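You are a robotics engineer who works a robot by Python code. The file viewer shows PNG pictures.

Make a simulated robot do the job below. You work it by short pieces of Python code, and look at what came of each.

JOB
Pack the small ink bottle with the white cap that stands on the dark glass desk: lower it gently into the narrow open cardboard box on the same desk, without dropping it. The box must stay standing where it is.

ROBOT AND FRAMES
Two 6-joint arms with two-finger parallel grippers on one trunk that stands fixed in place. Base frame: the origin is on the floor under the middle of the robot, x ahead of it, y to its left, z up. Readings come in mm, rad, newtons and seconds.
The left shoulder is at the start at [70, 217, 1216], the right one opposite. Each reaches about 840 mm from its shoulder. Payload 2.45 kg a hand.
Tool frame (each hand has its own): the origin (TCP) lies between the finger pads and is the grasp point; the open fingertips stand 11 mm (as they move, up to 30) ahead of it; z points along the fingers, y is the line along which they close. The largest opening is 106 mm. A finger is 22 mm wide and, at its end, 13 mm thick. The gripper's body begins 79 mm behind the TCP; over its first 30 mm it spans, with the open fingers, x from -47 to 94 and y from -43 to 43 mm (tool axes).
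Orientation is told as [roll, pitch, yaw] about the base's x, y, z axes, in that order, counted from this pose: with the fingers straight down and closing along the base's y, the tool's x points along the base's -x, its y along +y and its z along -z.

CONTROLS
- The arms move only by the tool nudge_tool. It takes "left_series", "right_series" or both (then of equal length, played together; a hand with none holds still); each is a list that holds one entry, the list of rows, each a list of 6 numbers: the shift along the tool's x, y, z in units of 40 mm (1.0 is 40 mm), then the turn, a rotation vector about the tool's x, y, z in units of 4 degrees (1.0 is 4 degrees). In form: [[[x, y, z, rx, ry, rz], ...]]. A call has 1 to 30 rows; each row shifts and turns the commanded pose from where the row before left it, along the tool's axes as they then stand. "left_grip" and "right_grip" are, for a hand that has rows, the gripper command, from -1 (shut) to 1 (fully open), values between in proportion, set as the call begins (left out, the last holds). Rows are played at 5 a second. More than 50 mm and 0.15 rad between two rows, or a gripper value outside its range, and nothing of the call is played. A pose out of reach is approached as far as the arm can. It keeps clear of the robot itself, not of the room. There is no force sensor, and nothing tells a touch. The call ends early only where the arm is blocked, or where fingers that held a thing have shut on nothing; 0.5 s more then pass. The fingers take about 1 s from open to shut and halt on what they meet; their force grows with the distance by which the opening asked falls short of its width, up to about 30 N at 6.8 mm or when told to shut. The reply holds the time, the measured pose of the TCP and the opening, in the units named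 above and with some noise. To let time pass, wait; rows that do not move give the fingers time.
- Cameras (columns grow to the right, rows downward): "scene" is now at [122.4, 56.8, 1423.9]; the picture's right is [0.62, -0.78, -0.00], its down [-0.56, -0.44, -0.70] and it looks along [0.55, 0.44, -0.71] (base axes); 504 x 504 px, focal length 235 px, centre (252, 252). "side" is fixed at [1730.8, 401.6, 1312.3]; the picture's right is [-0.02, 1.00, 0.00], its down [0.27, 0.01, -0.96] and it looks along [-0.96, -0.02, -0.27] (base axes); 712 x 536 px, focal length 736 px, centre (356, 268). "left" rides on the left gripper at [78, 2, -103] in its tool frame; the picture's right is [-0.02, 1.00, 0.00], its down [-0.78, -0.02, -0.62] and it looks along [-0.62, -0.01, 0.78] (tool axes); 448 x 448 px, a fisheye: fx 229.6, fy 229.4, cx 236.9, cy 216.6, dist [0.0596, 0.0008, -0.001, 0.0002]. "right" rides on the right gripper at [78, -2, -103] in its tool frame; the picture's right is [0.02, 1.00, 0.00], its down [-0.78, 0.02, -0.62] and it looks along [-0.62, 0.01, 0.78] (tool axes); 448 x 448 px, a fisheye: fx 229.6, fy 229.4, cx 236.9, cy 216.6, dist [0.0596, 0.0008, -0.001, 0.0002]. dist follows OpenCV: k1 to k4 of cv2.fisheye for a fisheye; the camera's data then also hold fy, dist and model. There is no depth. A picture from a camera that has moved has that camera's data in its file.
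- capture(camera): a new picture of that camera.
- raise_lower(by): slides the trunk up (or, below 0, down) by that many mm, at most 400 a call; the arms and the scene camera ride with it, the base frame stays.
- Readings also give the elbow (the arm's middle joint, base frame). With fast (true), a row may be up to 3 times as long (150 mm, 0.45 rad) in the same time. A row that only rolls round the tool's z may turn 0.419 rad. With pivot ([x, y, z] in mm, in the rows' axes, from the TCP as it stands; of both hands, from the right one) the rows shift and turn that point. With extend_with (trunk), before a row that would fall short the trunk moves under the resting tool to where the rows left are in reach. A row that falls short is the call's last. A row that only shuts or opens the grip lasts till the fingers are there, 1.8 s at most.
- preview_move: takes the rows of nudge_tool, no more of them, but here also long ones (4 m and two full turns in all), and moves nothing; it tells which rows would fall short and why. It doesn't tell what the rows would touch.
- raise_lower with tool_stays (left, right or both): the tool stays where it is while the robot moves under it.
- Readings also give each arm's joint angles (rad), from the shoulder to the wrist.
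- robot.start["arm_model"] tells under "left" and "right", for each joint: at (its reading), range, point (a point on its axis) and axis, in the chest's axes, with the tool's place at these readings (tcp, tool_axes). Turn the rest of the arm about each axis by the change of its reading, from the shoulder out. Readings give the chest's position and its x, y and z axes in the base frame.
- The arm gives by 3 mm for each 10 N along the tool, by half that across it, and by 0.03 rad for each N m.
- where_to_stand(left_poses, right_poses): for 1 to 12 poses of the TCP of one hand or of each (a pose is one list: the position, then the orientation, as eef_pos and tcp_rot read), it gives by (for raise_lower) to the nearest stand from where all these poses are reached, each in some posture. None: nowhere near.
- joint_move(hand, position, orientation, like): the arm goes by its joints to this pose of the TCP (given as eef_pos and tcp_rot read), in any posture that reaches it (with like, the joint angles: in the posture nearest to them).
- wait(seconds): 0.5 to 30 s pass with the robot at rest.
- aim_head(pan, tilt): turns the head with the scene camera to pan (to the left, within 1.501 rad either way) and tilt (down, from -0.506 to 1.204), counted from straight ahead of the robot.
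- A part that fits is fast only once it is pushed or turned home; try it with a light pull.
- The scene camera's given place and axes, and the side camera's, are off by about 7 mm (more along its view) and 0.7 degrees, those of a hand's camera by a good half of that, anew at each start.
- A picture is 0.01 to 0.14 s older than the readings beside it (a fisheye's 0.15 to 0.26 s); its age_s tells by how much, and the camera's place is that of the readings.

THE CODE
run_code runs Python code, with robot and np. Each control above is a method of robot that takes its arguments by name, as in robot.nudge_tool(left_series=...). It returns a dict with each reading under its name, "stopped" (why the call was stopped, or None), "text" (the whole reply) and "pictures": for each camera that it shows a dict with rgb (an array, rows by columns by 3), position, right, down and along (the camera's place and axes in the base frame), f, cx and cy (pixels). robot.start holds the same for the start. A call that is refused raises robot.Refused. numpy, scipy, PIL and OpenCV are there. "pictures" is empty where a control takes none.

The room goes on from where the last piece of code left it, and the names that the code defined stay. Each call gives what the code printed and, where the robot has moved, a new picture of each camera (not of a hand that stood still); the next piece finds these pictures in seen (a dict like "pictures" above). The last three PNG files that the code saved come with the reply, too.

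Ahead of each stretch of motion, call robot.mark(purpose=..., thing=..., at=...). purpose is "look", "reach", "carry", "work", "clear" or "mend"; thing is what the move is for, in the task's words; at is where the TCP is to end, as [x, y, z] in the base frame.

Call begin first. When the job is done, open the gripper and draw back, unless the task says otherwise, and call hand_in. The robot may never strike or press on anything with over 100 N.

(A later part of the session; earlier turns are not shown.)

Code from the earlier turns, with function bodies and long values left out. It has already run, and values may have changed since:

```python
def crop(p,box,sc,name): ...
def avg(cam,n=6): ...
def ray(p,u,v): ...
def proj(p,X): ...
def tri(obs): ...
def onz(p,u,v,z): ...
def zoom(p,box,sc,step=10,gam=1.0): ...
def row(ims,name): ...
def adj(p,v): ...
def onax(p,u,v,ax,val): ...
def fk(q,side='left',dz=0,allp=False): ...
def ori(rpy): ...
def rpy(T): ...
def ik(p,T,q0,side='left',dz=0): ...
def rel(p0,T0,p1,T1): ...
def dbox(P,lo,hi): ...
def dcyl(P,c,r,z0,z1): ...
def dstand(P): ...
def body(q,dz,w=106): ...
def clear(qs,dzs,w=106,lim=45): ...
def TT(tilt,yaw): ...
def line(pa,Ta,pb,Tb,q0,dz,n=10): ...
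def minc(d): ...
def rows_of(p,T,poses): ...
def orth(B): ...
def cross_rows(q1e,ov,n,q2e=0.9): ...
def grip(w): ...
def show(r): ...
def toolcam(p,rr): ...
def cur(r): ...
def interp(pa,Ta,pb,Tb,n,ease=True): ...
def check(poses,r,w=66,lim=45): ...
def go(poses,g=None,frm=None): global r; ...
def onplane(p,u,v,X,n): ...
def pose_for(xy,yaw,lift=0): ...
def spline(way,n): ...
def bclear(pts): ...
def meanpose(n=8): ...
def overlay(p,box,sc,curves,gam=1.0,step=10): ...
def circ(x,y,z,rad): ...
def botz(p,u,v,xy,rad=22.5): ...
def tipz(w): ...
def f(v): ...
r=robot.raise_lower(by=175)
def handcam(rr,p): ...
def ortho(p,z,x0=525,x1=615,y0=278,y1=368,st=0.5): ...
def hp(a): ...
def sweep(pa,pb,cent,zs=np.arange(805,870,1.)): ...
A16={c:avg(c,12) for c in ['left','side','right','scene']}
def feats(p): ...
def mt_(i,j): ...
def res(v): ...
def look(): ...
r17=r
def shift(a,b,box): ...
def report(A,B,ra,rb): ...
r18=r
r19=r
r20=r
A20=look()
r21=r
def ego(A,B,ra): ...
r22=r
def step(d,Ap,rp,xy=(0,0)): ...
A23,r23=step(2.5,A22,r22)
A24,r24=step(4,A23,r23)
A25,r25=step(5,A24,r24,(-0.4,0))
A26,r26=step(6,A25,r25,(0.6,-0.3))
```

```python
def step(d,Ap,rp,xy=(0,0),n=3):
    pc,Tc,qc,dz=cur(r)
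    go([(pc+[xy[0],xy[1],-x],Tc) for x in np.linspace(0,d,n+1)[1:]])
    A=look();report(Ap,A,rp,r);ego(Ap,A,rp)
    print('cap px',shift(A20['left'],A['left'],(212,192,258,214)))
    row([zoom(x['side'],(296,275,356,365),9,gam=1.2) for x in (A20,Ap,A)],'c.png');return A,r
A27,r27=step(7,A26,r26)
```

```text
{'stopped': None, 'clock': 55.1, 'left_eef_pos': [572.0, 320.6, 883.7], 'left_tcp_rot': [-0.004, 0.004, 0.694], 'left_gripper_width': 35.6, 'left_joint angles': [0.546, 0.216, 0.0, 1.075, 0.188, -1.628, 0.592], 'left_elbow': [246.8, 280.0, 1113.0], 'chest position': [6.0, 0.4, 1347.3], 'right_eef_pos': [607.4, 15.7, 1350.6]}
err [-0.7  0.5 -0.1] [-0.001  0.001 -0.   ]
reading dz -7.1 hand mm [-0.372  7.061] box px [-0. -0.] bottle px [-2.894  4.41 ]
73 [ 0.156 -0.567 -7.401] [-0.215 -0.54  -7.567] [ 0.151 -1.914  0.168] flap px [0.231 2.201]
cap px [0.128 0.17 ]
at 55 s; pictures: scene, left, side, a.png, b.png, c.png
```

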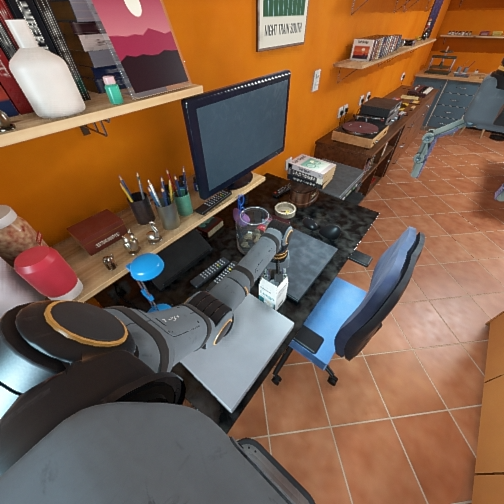

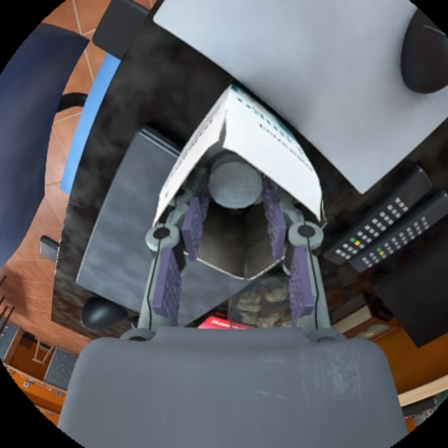

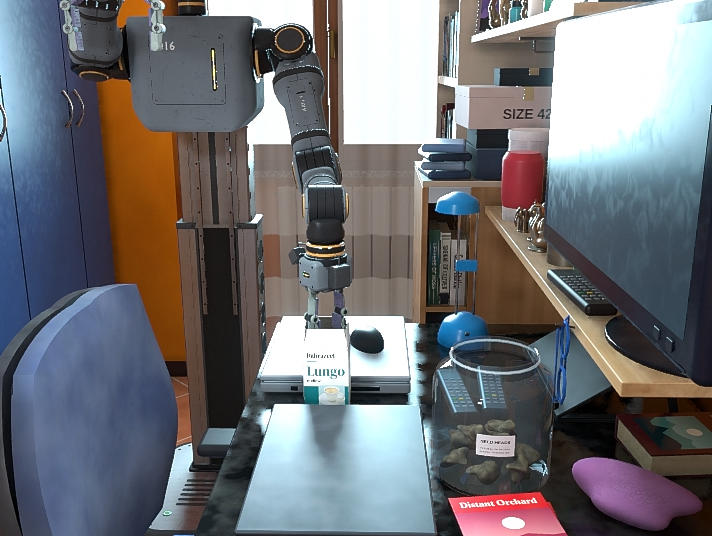

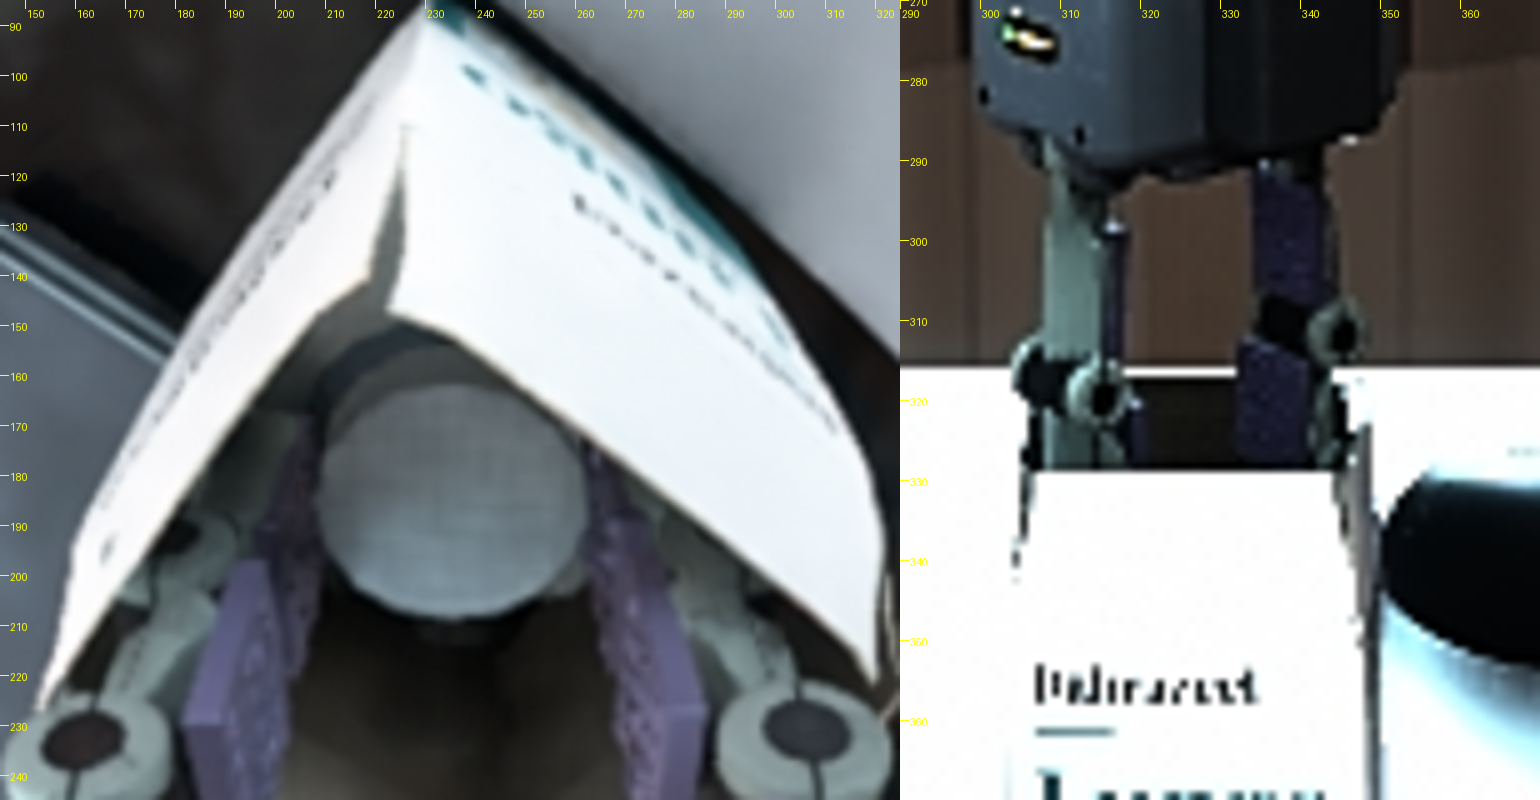

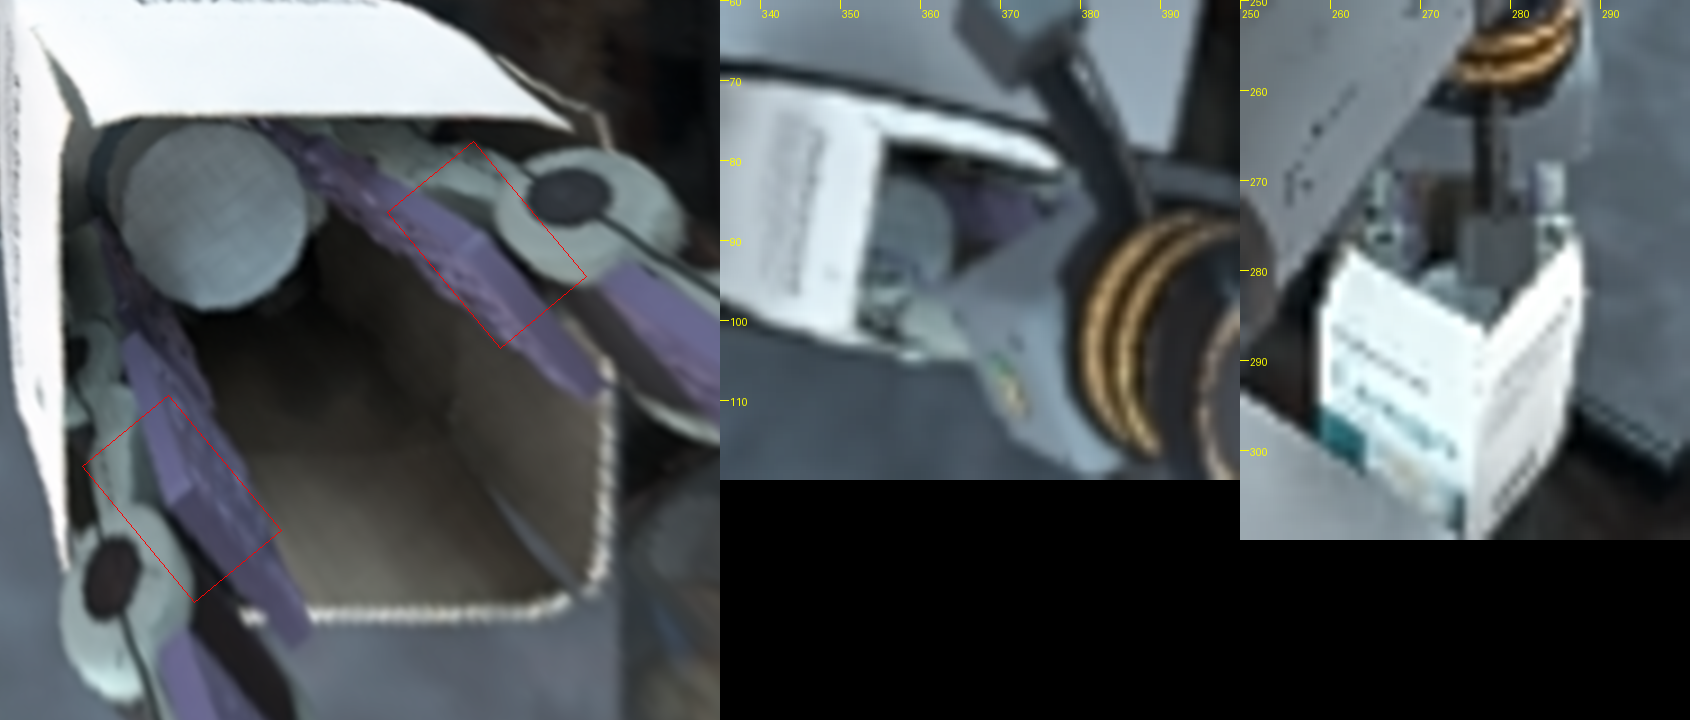

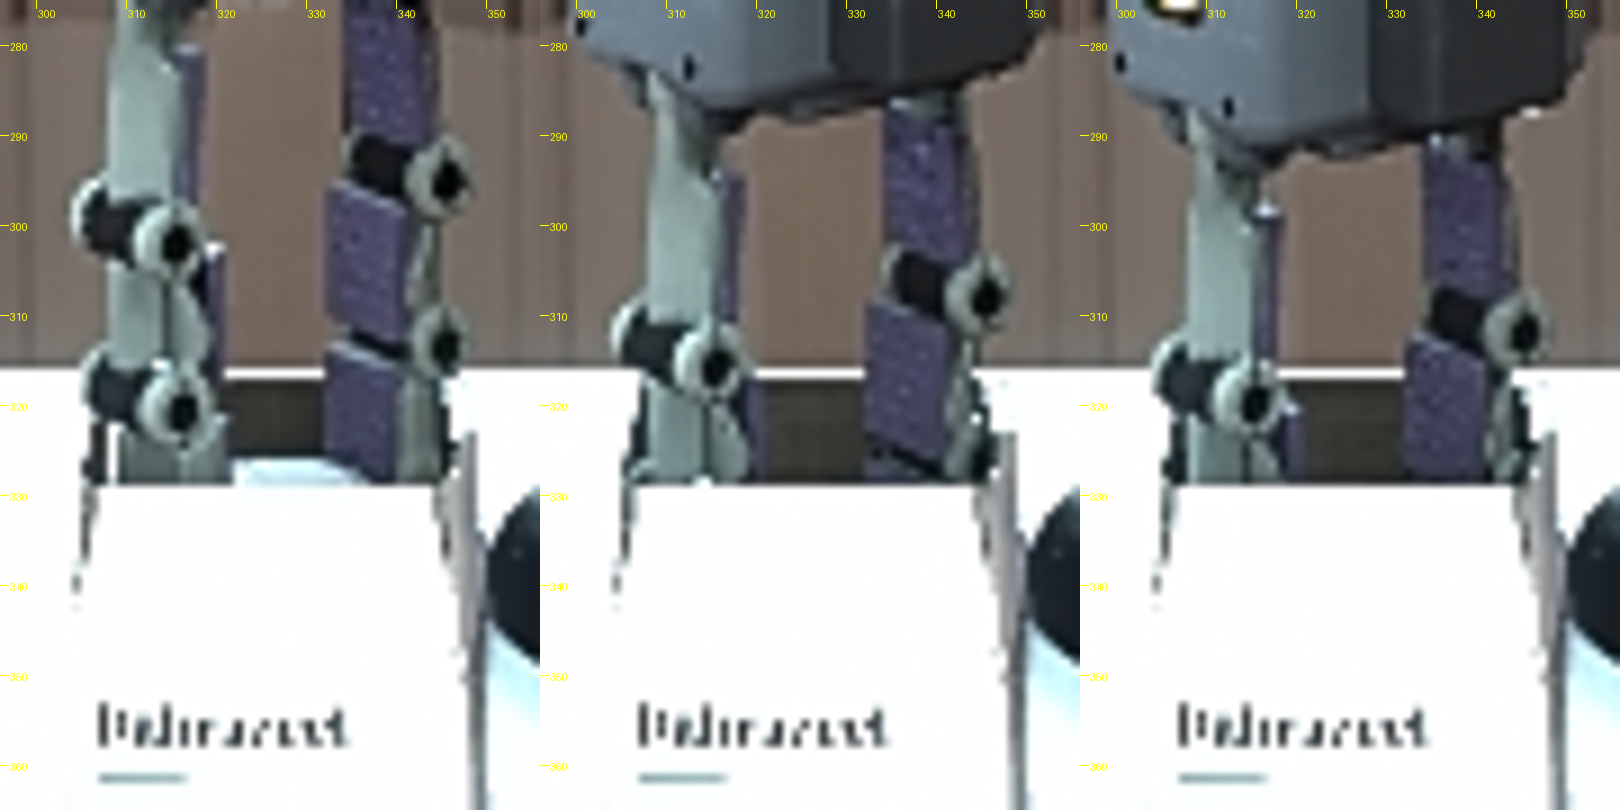

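```python
A28,r28=step(9,A27,r27,(-0.3,1.2),4)
```

```text
{'stopped': None, 'clock': 56.5, 'left_eef_pos': [570.1, 322.0, 875.6], 'left_tcp_rot': [-0.004, 0.004, 0.694], 'left_gripper_width': 35.6, 'left_joint angles': [0.546, 0.216, 0.0, 1.047, 0.188, -1.6, 0.586], 'left_elbow': [246.8, 280.0, 1113.0], 'chest position': [6.0, 0.4, 1347.3], 'right_eef_pos': [607.4, 15.7, 1350.7]}
err [-1.6  0.2  0.9] [0. 0. 0.]
reading dz -8.1 hand mm [1.609 8.918] box px [ 0. -0.] bottle px [-5.858  7.045]
75 [-0.567  1.202 -8.972] [-0.645  1.798 -8.591] [-1.96  -0.387  0.009] flap px [-4.426  3.583]
cap px [1.005 0.253]
at 56 s; pictures: scene, left, side, a.png, b.png, c.png
```

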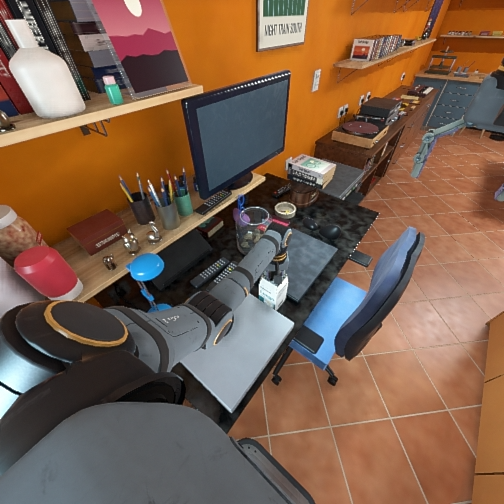

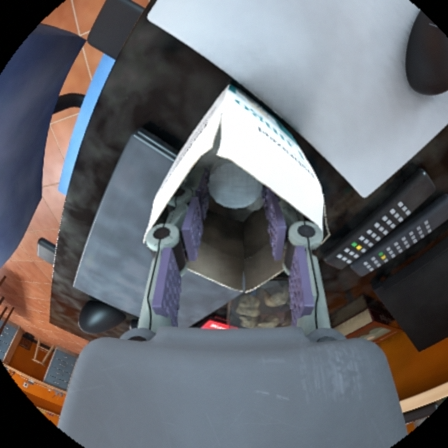

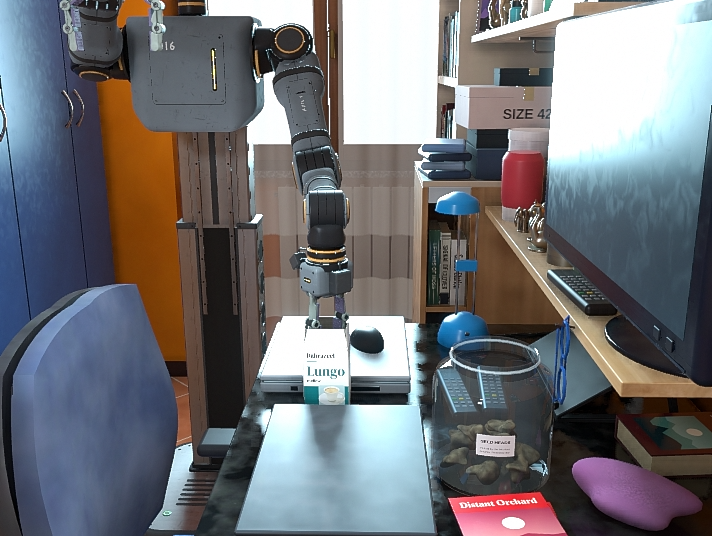

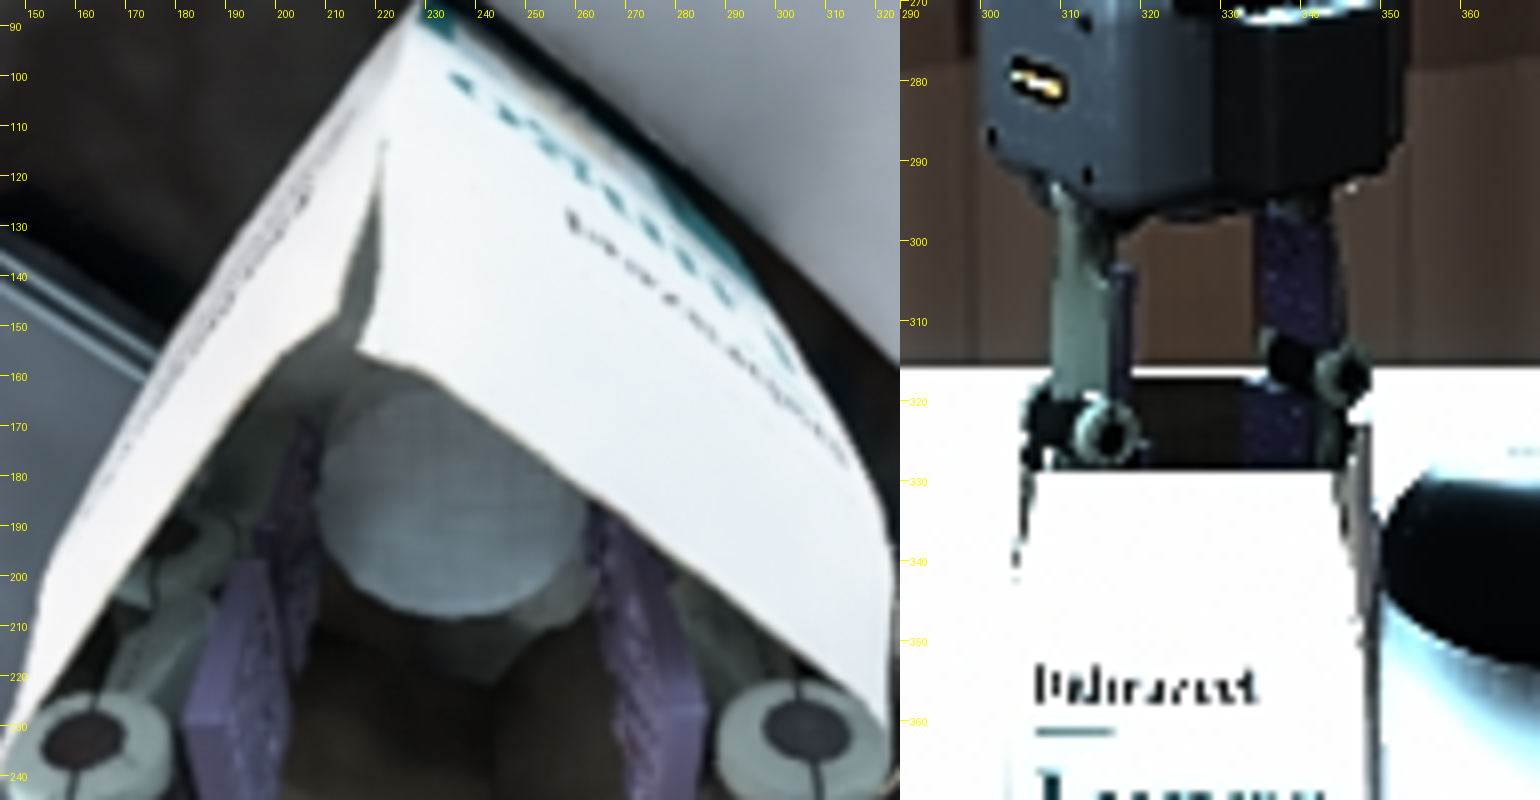

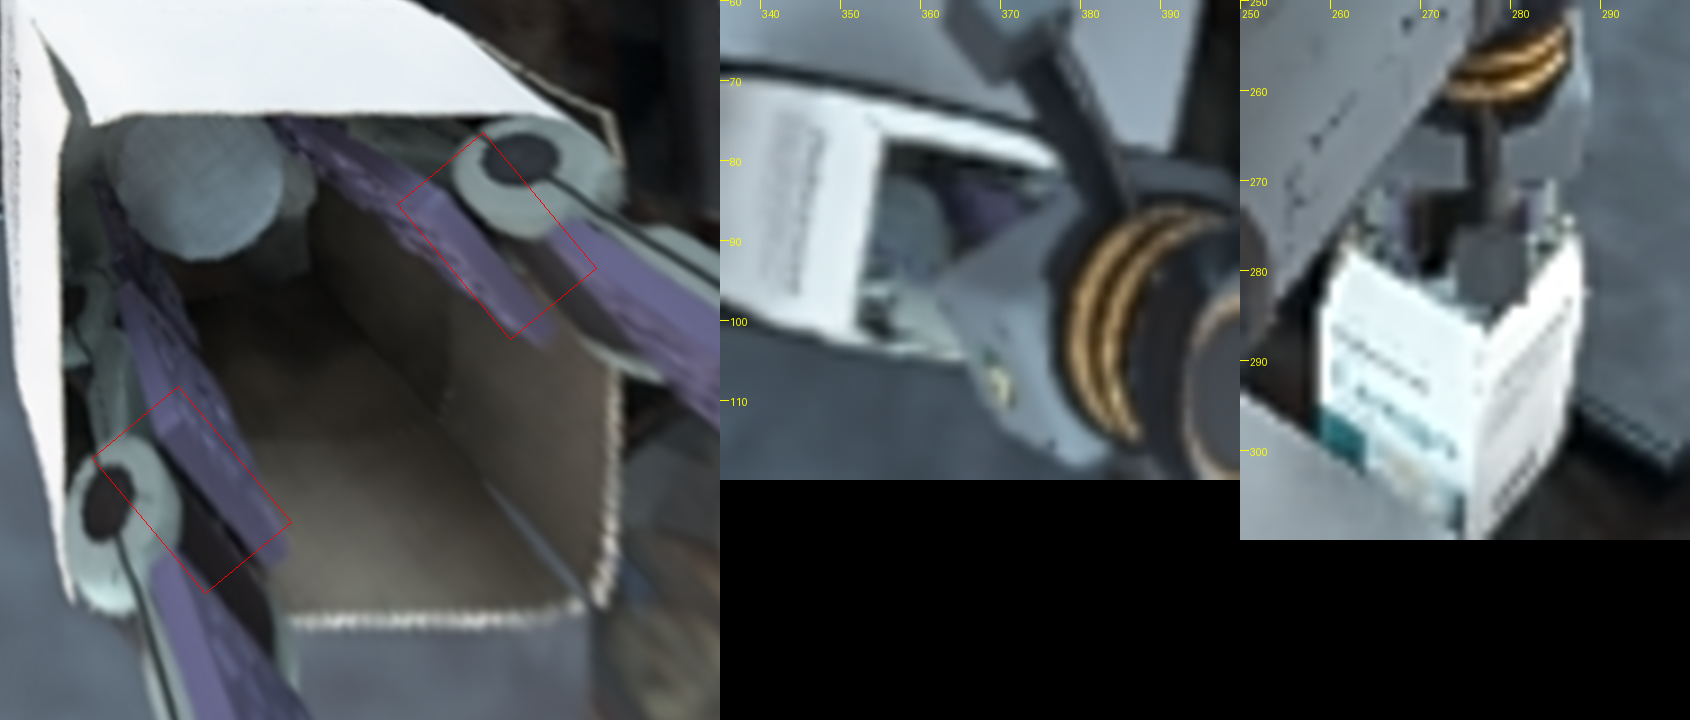

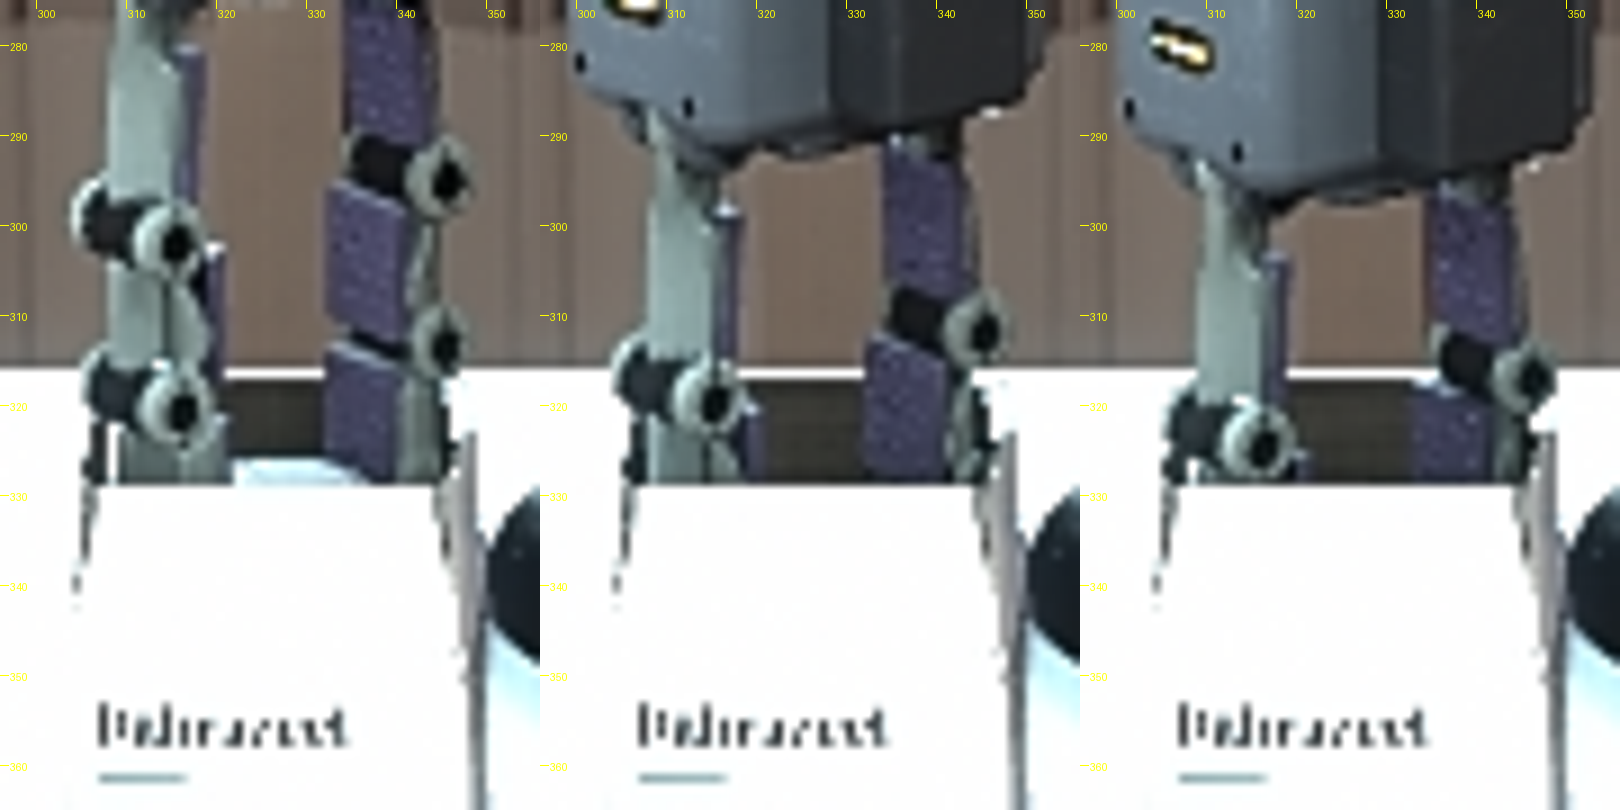

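```python
def look():
    A={c:avg(c,8) for c in ['left','side']}
    row([zoom(A['left'],(110,75,360,335),3.6,step=20,gam=.7),zoom(A['side'],(290,280,370,410),7,gam=1.5)],'a.png');return A
def step(d,Ap,rp,xy=(0,0),n=3):
    pc,Tc,qc,dz=cur(r)
    go([(pc+[xy[0],xy[1],-x],Tc) for x in np.linspace(0,d,n+1)[1:]])
    A=look();report(Ap,A,rp,r);ego(Ap,A,rp);return A,r
A29,r29=step(8,A28,r28,(0.3,-0.2),4)
```

```text
{'stopped': None, 'clock': 57.5, 'left_eef_pos': [571.7, 321.8, 868.5], 'left_tcp_rot': [-0.004, 0.004, 0.694], 'left_gripper_width': 35.6, 'left_joint angles': [0.552, 0.213, 0.0, 1.018, 0.185, -1.576, 0.583], 'left_elbow': [246.7, 279.0, 1111.0], 'chest position': [6.0, 0.5, 1347.3], 'right_eef_pos': [607.5, 15.7, 1350.6]}
err [1.3 0.  0.9] [0. 0. 0.]
reading dz -7.1 hand mm [0.288 7.178] box px [-0. -0.] bottle px [-0.603  3.748]
72 [ 0.688  0.022 -5.287] [ 0.478  0.184 -5.288] [-0.379 -1.121  0.056] flap px [0.071 0.19 ]
at 58 s; pictures: scene, left, side, a.png
```

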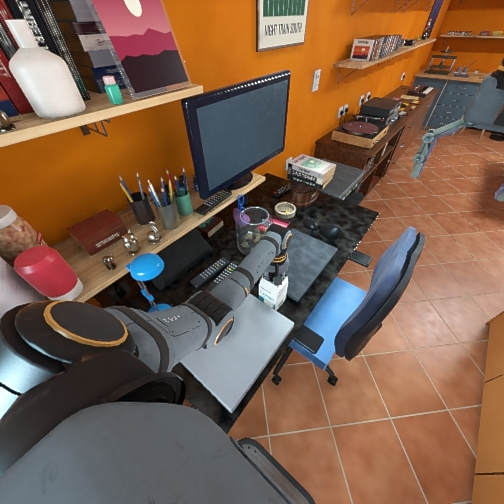

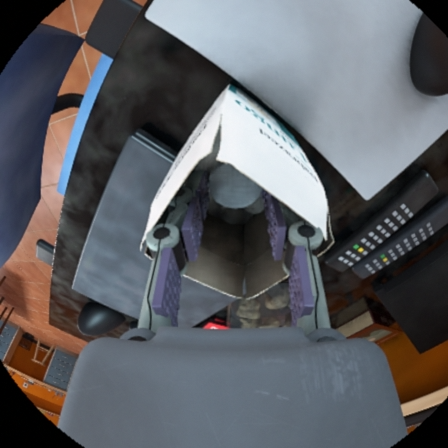

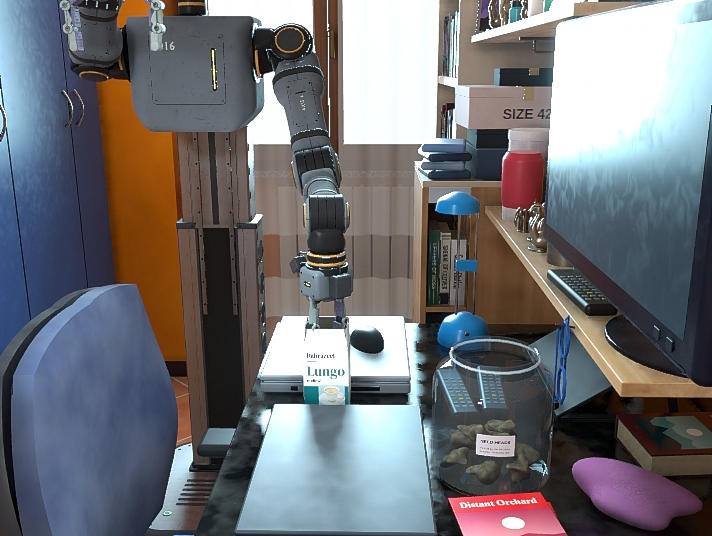

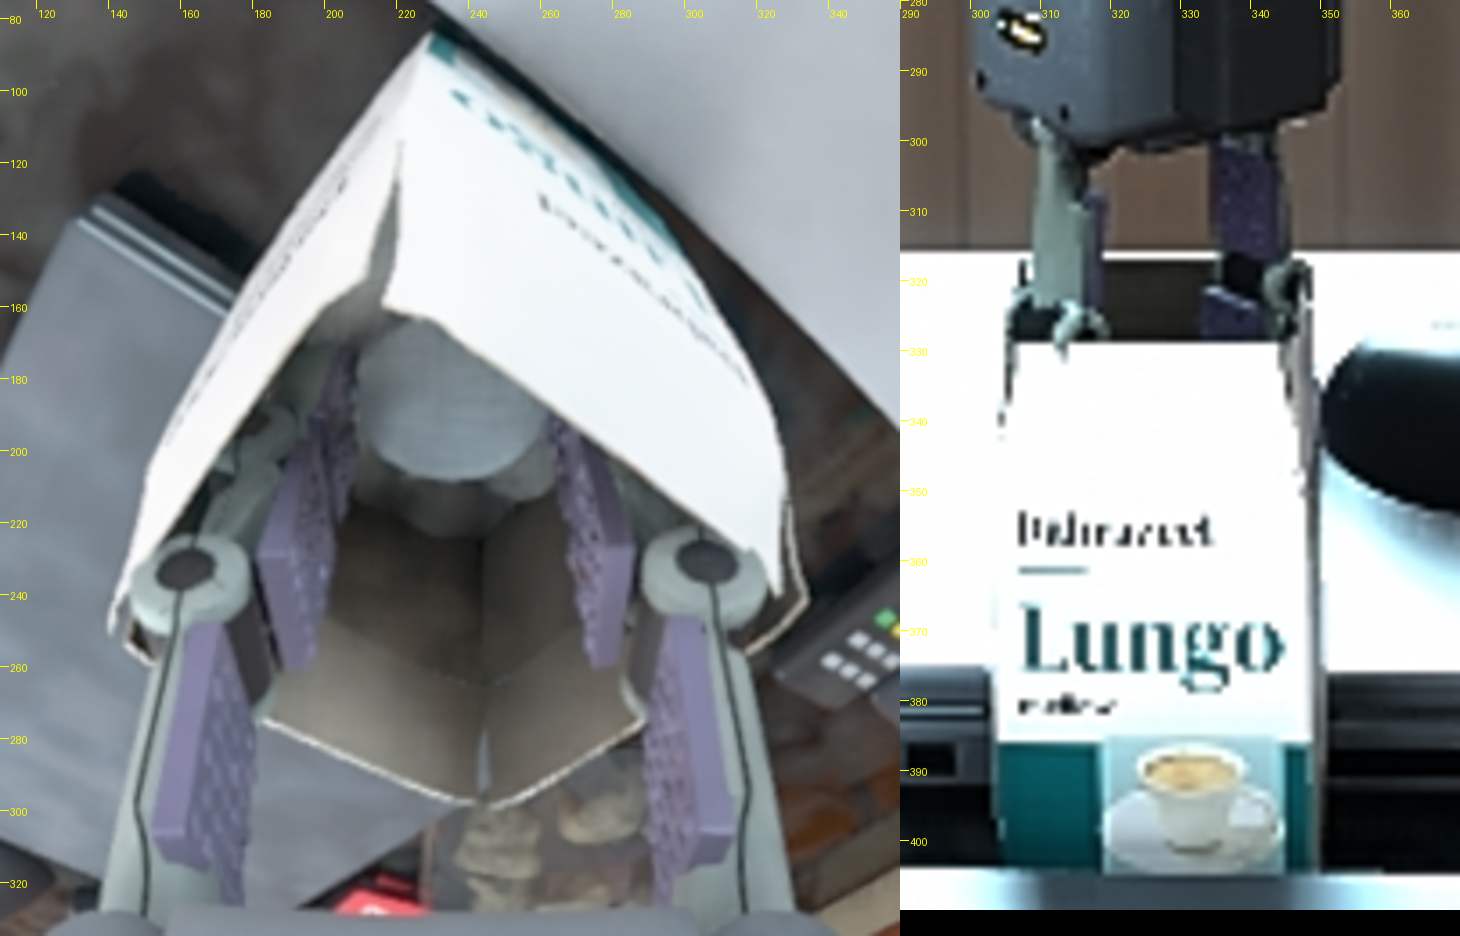

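```python
RS=[r17,r18,r19,r20,r21,r22,r23,r24,r25,r26,r27,r28,r29];cmd=np.cumsum([0,14,4,4,3.5,2,2.5,4,5,6,7,9,8])
for x,c in zip(RS,cmd): print(c,(fk(x['left_joint angles'],dz=130.5)[0]+[0,0,c]).round(1),round(x['left_eef_pos'][2]+c,1))
print([shift(A20['left'],A['left'],(222,203,248,213)) for A in (A26,A27,A28,A29)])
```

```text
0.0 [568.5 317.8 940.7] 935.4
14.0 [567.  319.1 939.7] 937.2
18.0 [567.5 318.9 940. ] 936.0
22.0 [568.  318.8 940.2] 935.5
25.5 [567.9 319.6 940.7] 937.6
27.5 [568.3 319.2 941.1] 937.7
30.0 [568.  318.8 940.6] 936.2
34.0 [568.3 319.9 941.1] 935.2
39.0 [568.  319.4 940.8] 935.5
45.0 [568.5 318.7 939.9] 935.8
52.0 [568.3 318.1 939.9] 935.7
61.0 [567.8 319.6 940. ] 936.6
69.0 [568.9 319.8 941.5] 937.5
[array([-0.055,  0.074]), array([-0.232,  0.054]), array([ 0.719, -0.08 ]), array([ 0.321, -0.095])]
at 58 s; pictures: none, as the robot has not moved
```

```python
A30,r30=step(4,A29,r29,(0,0),2);print(fk(r['left_joint angles'],dz=130.5)[0]+[0,0,73])
```

```text
{'stopped': None, 'clock': 58.3, 'left_eef_pos': [573.1, 320.8, 864.4], 'left_tcp_rot': [-0.004, 0.003, 0.694], 'left_gripper_width': 35.6, 'left_joint angles': [0.555, 0.211, 0.0, 0.998, 0.183, -1.559, 0.581], 'left_elbow': [248.4, 280.1, 1114.4], 'chest position': [6.1, 0.4, 1347.3], 'right_eef_pos': [607.5, 15.7, 1350.6]}
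err [ 1.4 -1.  -0.1] [ 0.001 -0.001  0.   ]
reading dz -4.1 hand mm [0.411 4.656] box px [-0.  0.] bottle px [-0.485  4.742]
77 [ 0.323 -0.168 -4.426] [ 0.544  0.365 -3.851] [-2.381  0.447  0.546] flap px [-0.003  0.56 ]
[569.09  319.908 940.469]
at 58 s; pictures: scene, left, side, a.png
```

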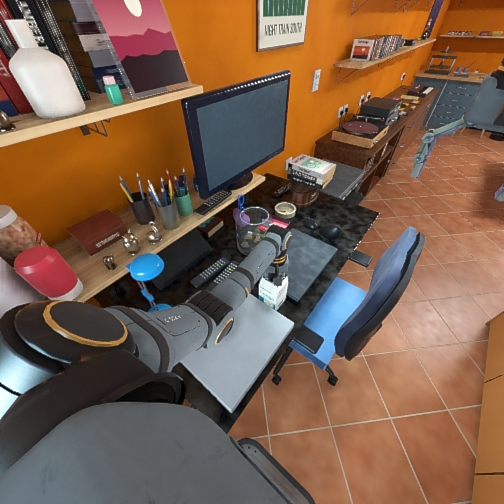

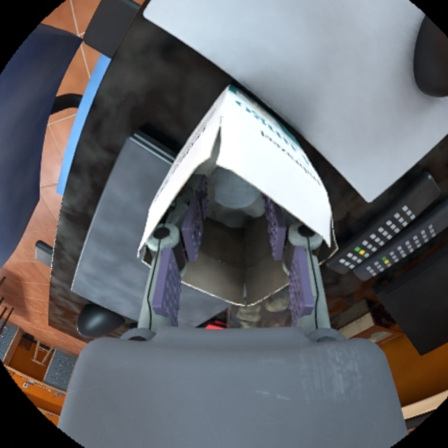

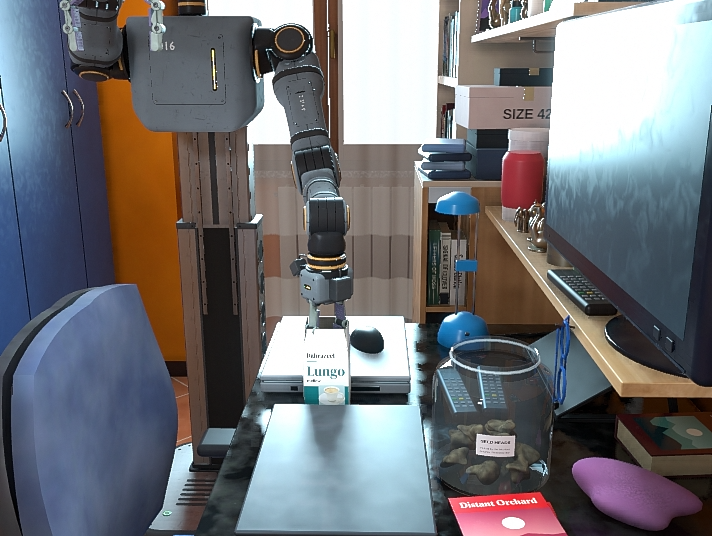

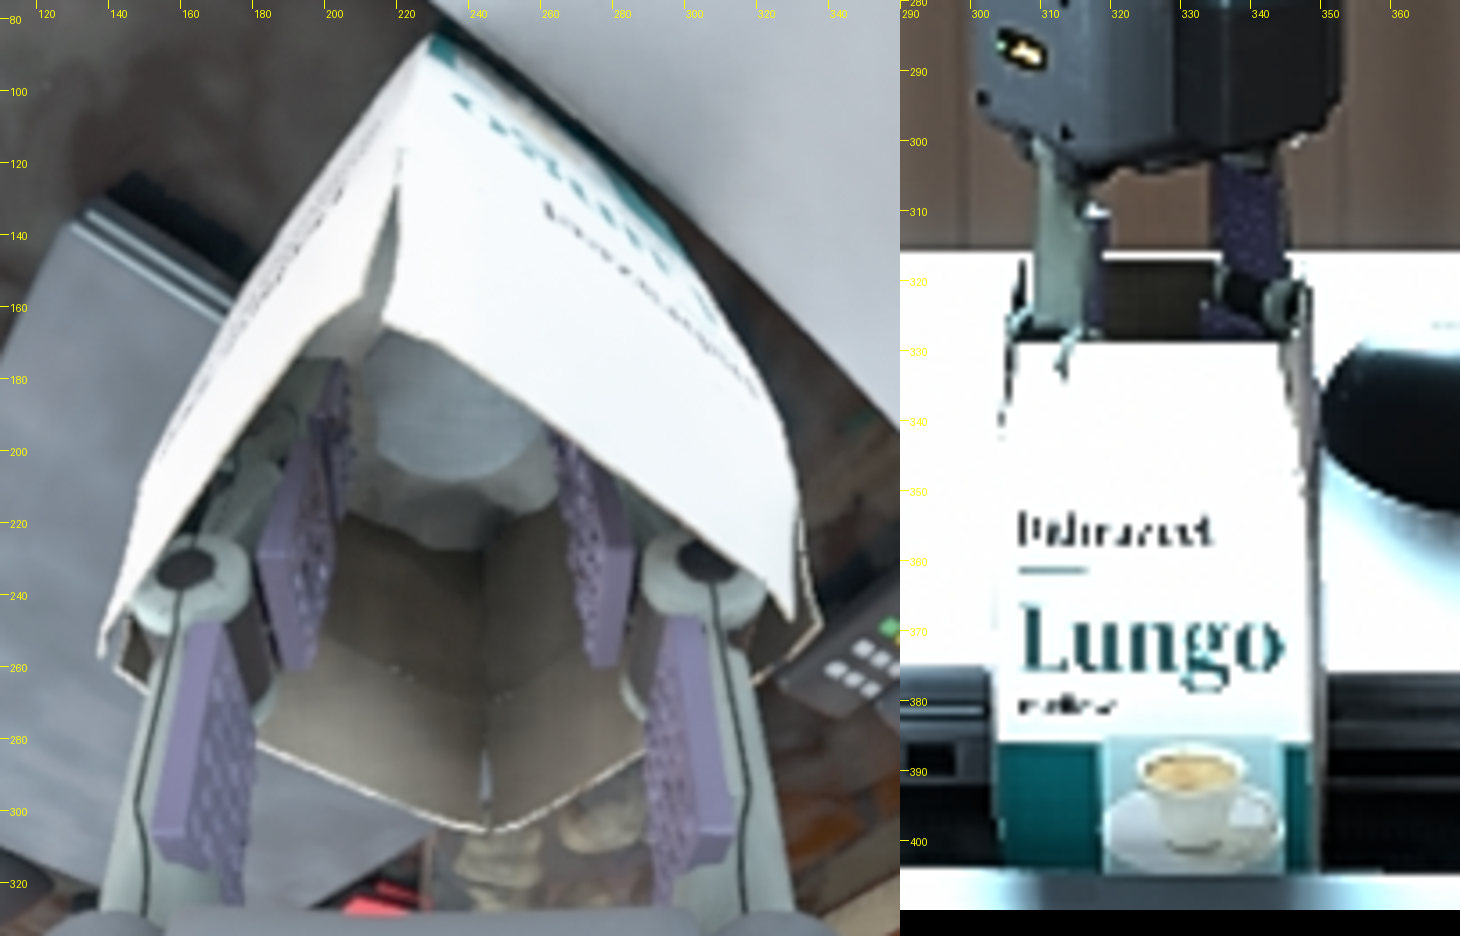

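```python
tot=73;Ap,rp=A30,r30
for d,xy in [(11,(-0.9,0)),(11,(-0.3,0))]:
    Ap,rp=step(d,Ap,rp,xy,4);tot+=d;lag=fk(r['left_joint angles'],dz=130.5)[0]+[0,0,tot];print('fk',lag)
    if lag[2]>942 or np.abs(shift(A16['side'],Ap['side'],(306,352,346,400))).max()>.15 or r['stopped'] or abs(r['left_gripper_width']-35.6)>.5: break
```

```text
{'stopped': None, 'clock': 59.4, 'left_eef_pos': [571.0, 322.4, 851.8], 'left_tcp_rot': [-0.004, 0.004, 0.694], 'left_gripper_width': 35.6, 'left_joint angles': [0.557, 0.208, 0.0, 0.962, 0.18, -1.525, 0.576], 'left_elbow': [247.6, 279.2, 1112.4], 'chest position': [6.0, 0.4, 1347.3], 'right_eef_pos': [607.5, 15.7, 1350.6]}
err [-1.2  1.6 -1.6] [-0.001  0.001 -0.   ]
reading dz -12.6 hand mm [-0.159 10.457] box px [ 0. -0.] bottle px [-4.652 19.929]
83 [ -1.443  -1.    -10.016] [-1.61  -0.287 -9.685] [-2.162 -0.936  0.05 ] flap px [-2.245  5.191]
fk [568.267 320.412 940.803]
{'stopped': None, 'clock': 60.8, 'left_eef_pos': [569.5, 321.2, 842.0], 'left_tcp_rot': [-0.004, 0.004, 0.694], 'left_gripper_width': 35.6, 'left_joint angles': [0.562, 0.204, 0.0, 0.92, 0.176, -1.489, 0.571], 'left_elbow': [248.8, 274.7, 1117.3], 'chest position': [6.0, 0.4, 1347.3], 'right_eef_pos': [607.5, 15.7, 1350.6]}
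err [-1.2 -1.2  1.2] [0. 0. 0.]
reading dz -9.8 hand mm [ 0.331 10.786] box px [-0.  0.] bottle px [-6.373 25.274]
83 [ -0.523  -0.09  -11.148] [ -0.27    0.087 -10.783] [-1.487 -0.854  1.543] flap px [-1.887  3.63 ]
fk [567.396 320.582 940.695]
at 61 s; pictures: scene, left, side, a.png
```

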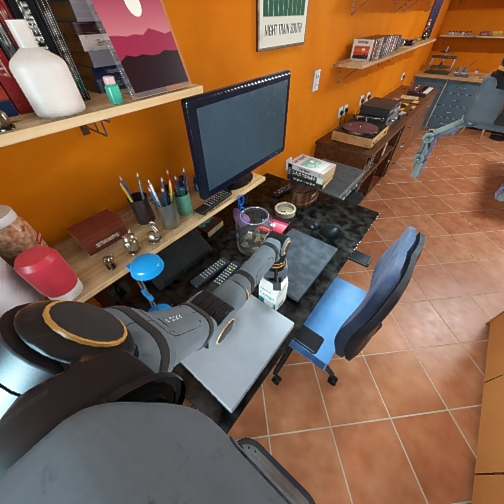

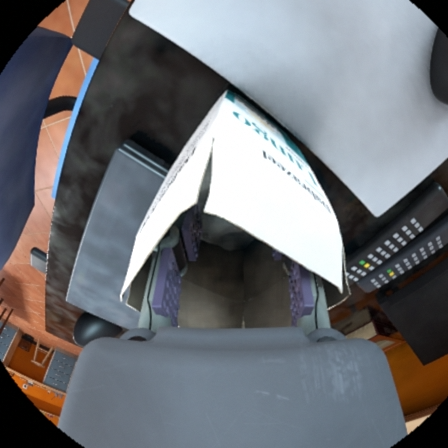

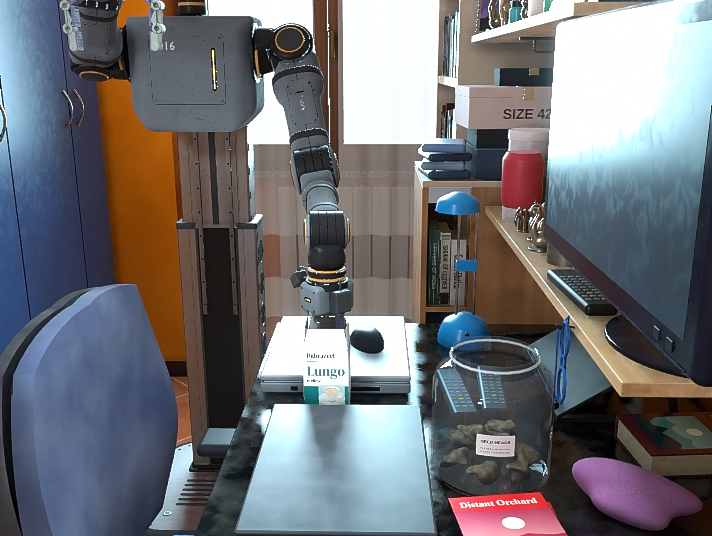

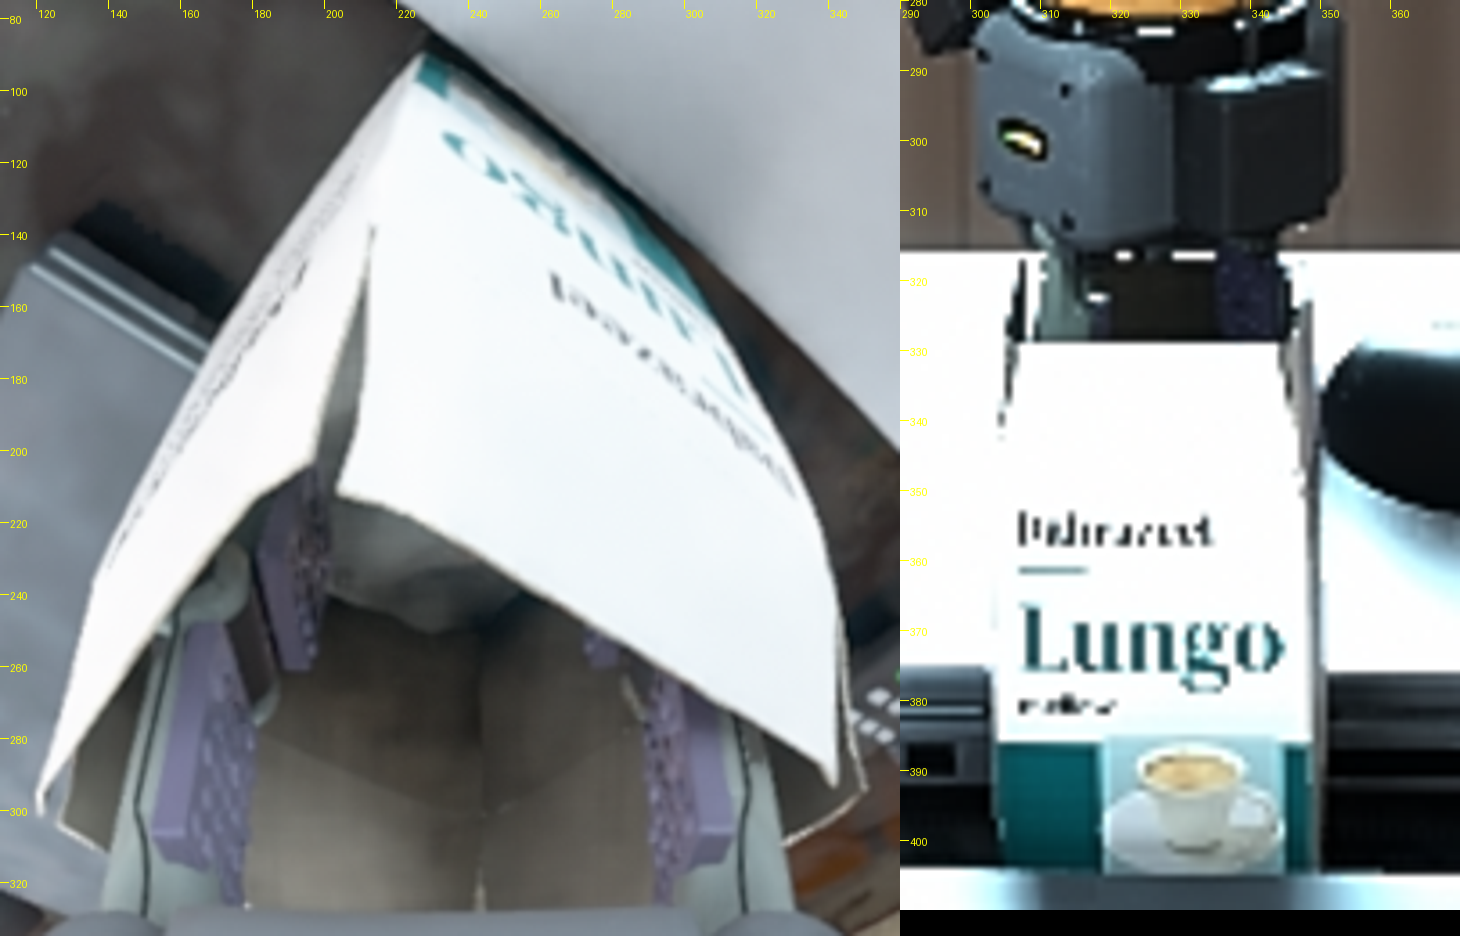

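```python
for d,xy,n in [(10,(0.5,0),4),(5,(0,0),3)]:
    Ap,rp=step(d,Ap,rp,xy,n);tot+=d;lag=fk(r['left_joint angles'],dz=130.5)[0]+[0,0,tot];print('fk',lag)
    if lag[2]>942 or np.abs(shift(A16['side'],Ap['side'],(306,352,346,400))).max()>.15 or r['stopped'] or abs(r['left_gripper_width']-35.6)>.5: break
```

```text
{'stopped': None, 'clock': 61.9, 'left_eef_pos': [570.3, 321.2, 832.0], 'left_tcp_rot': [-0.004, 0.004, 0.694], 'left_gripper_width': 35.6, 'left_joint angles': [0.574, 0.199, 0.0, 0.869, 0.171, -1.452, 0.565], 'left_elbow': [252.4, 273.7, 1114.6], 'chest position': [6.0, 0.4, 1347.3], 'right_eef_pos': [607.4, 15.7, 1350.7]}
err [0.3 0.  0. ] [0. 0. 0.]
reading dz -10.0 hand mm [0.117 9.887] box px [-0.  0.] bottle px [1.196 4.835]
83 [ 1.331 -0.005 -8.296] [ 1.403  0.249 -7.822] [-1.765  0.15   0.279] flap px [0.277 0.354]
fk [567.344 320.381 940.231]
{'stopped': None, 'clock': 63.0, 'left_eef_pos': [571.4, 321.1, 827.1], 'left_tcp_rot': [-0.004, 0.003, 0.694], 'left_gripper_width': 35.6, 'left_joint angles': [0.581, 0.195, 0.0, 0.845, 0.168, -1.433, 0.564], 'left_elbow': [253.8, 276.1, 1118.2], 'chest position': [6.1, 0.4, 1347.3], 'right_eef_pos': [607.5, 15.7, 1350.6]}
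err [ 1.1 -0.1  0.1] [ 0.001 -0.001  0.   ]
reading dz -4.9 hand mm [-0.01   5.097] box px [ 0. -0.] bottle px [-1.69   8.162]
104 [ 0.23  -0.249 -5.911] [ 0.438 -0.097 -5.634] [-1.234 -0.189  1.017] flap px [-0.559  1.469]
fk [568.259 319.244 940.88 ]
at 63 s; pictures: scene, left, side, a.png
```

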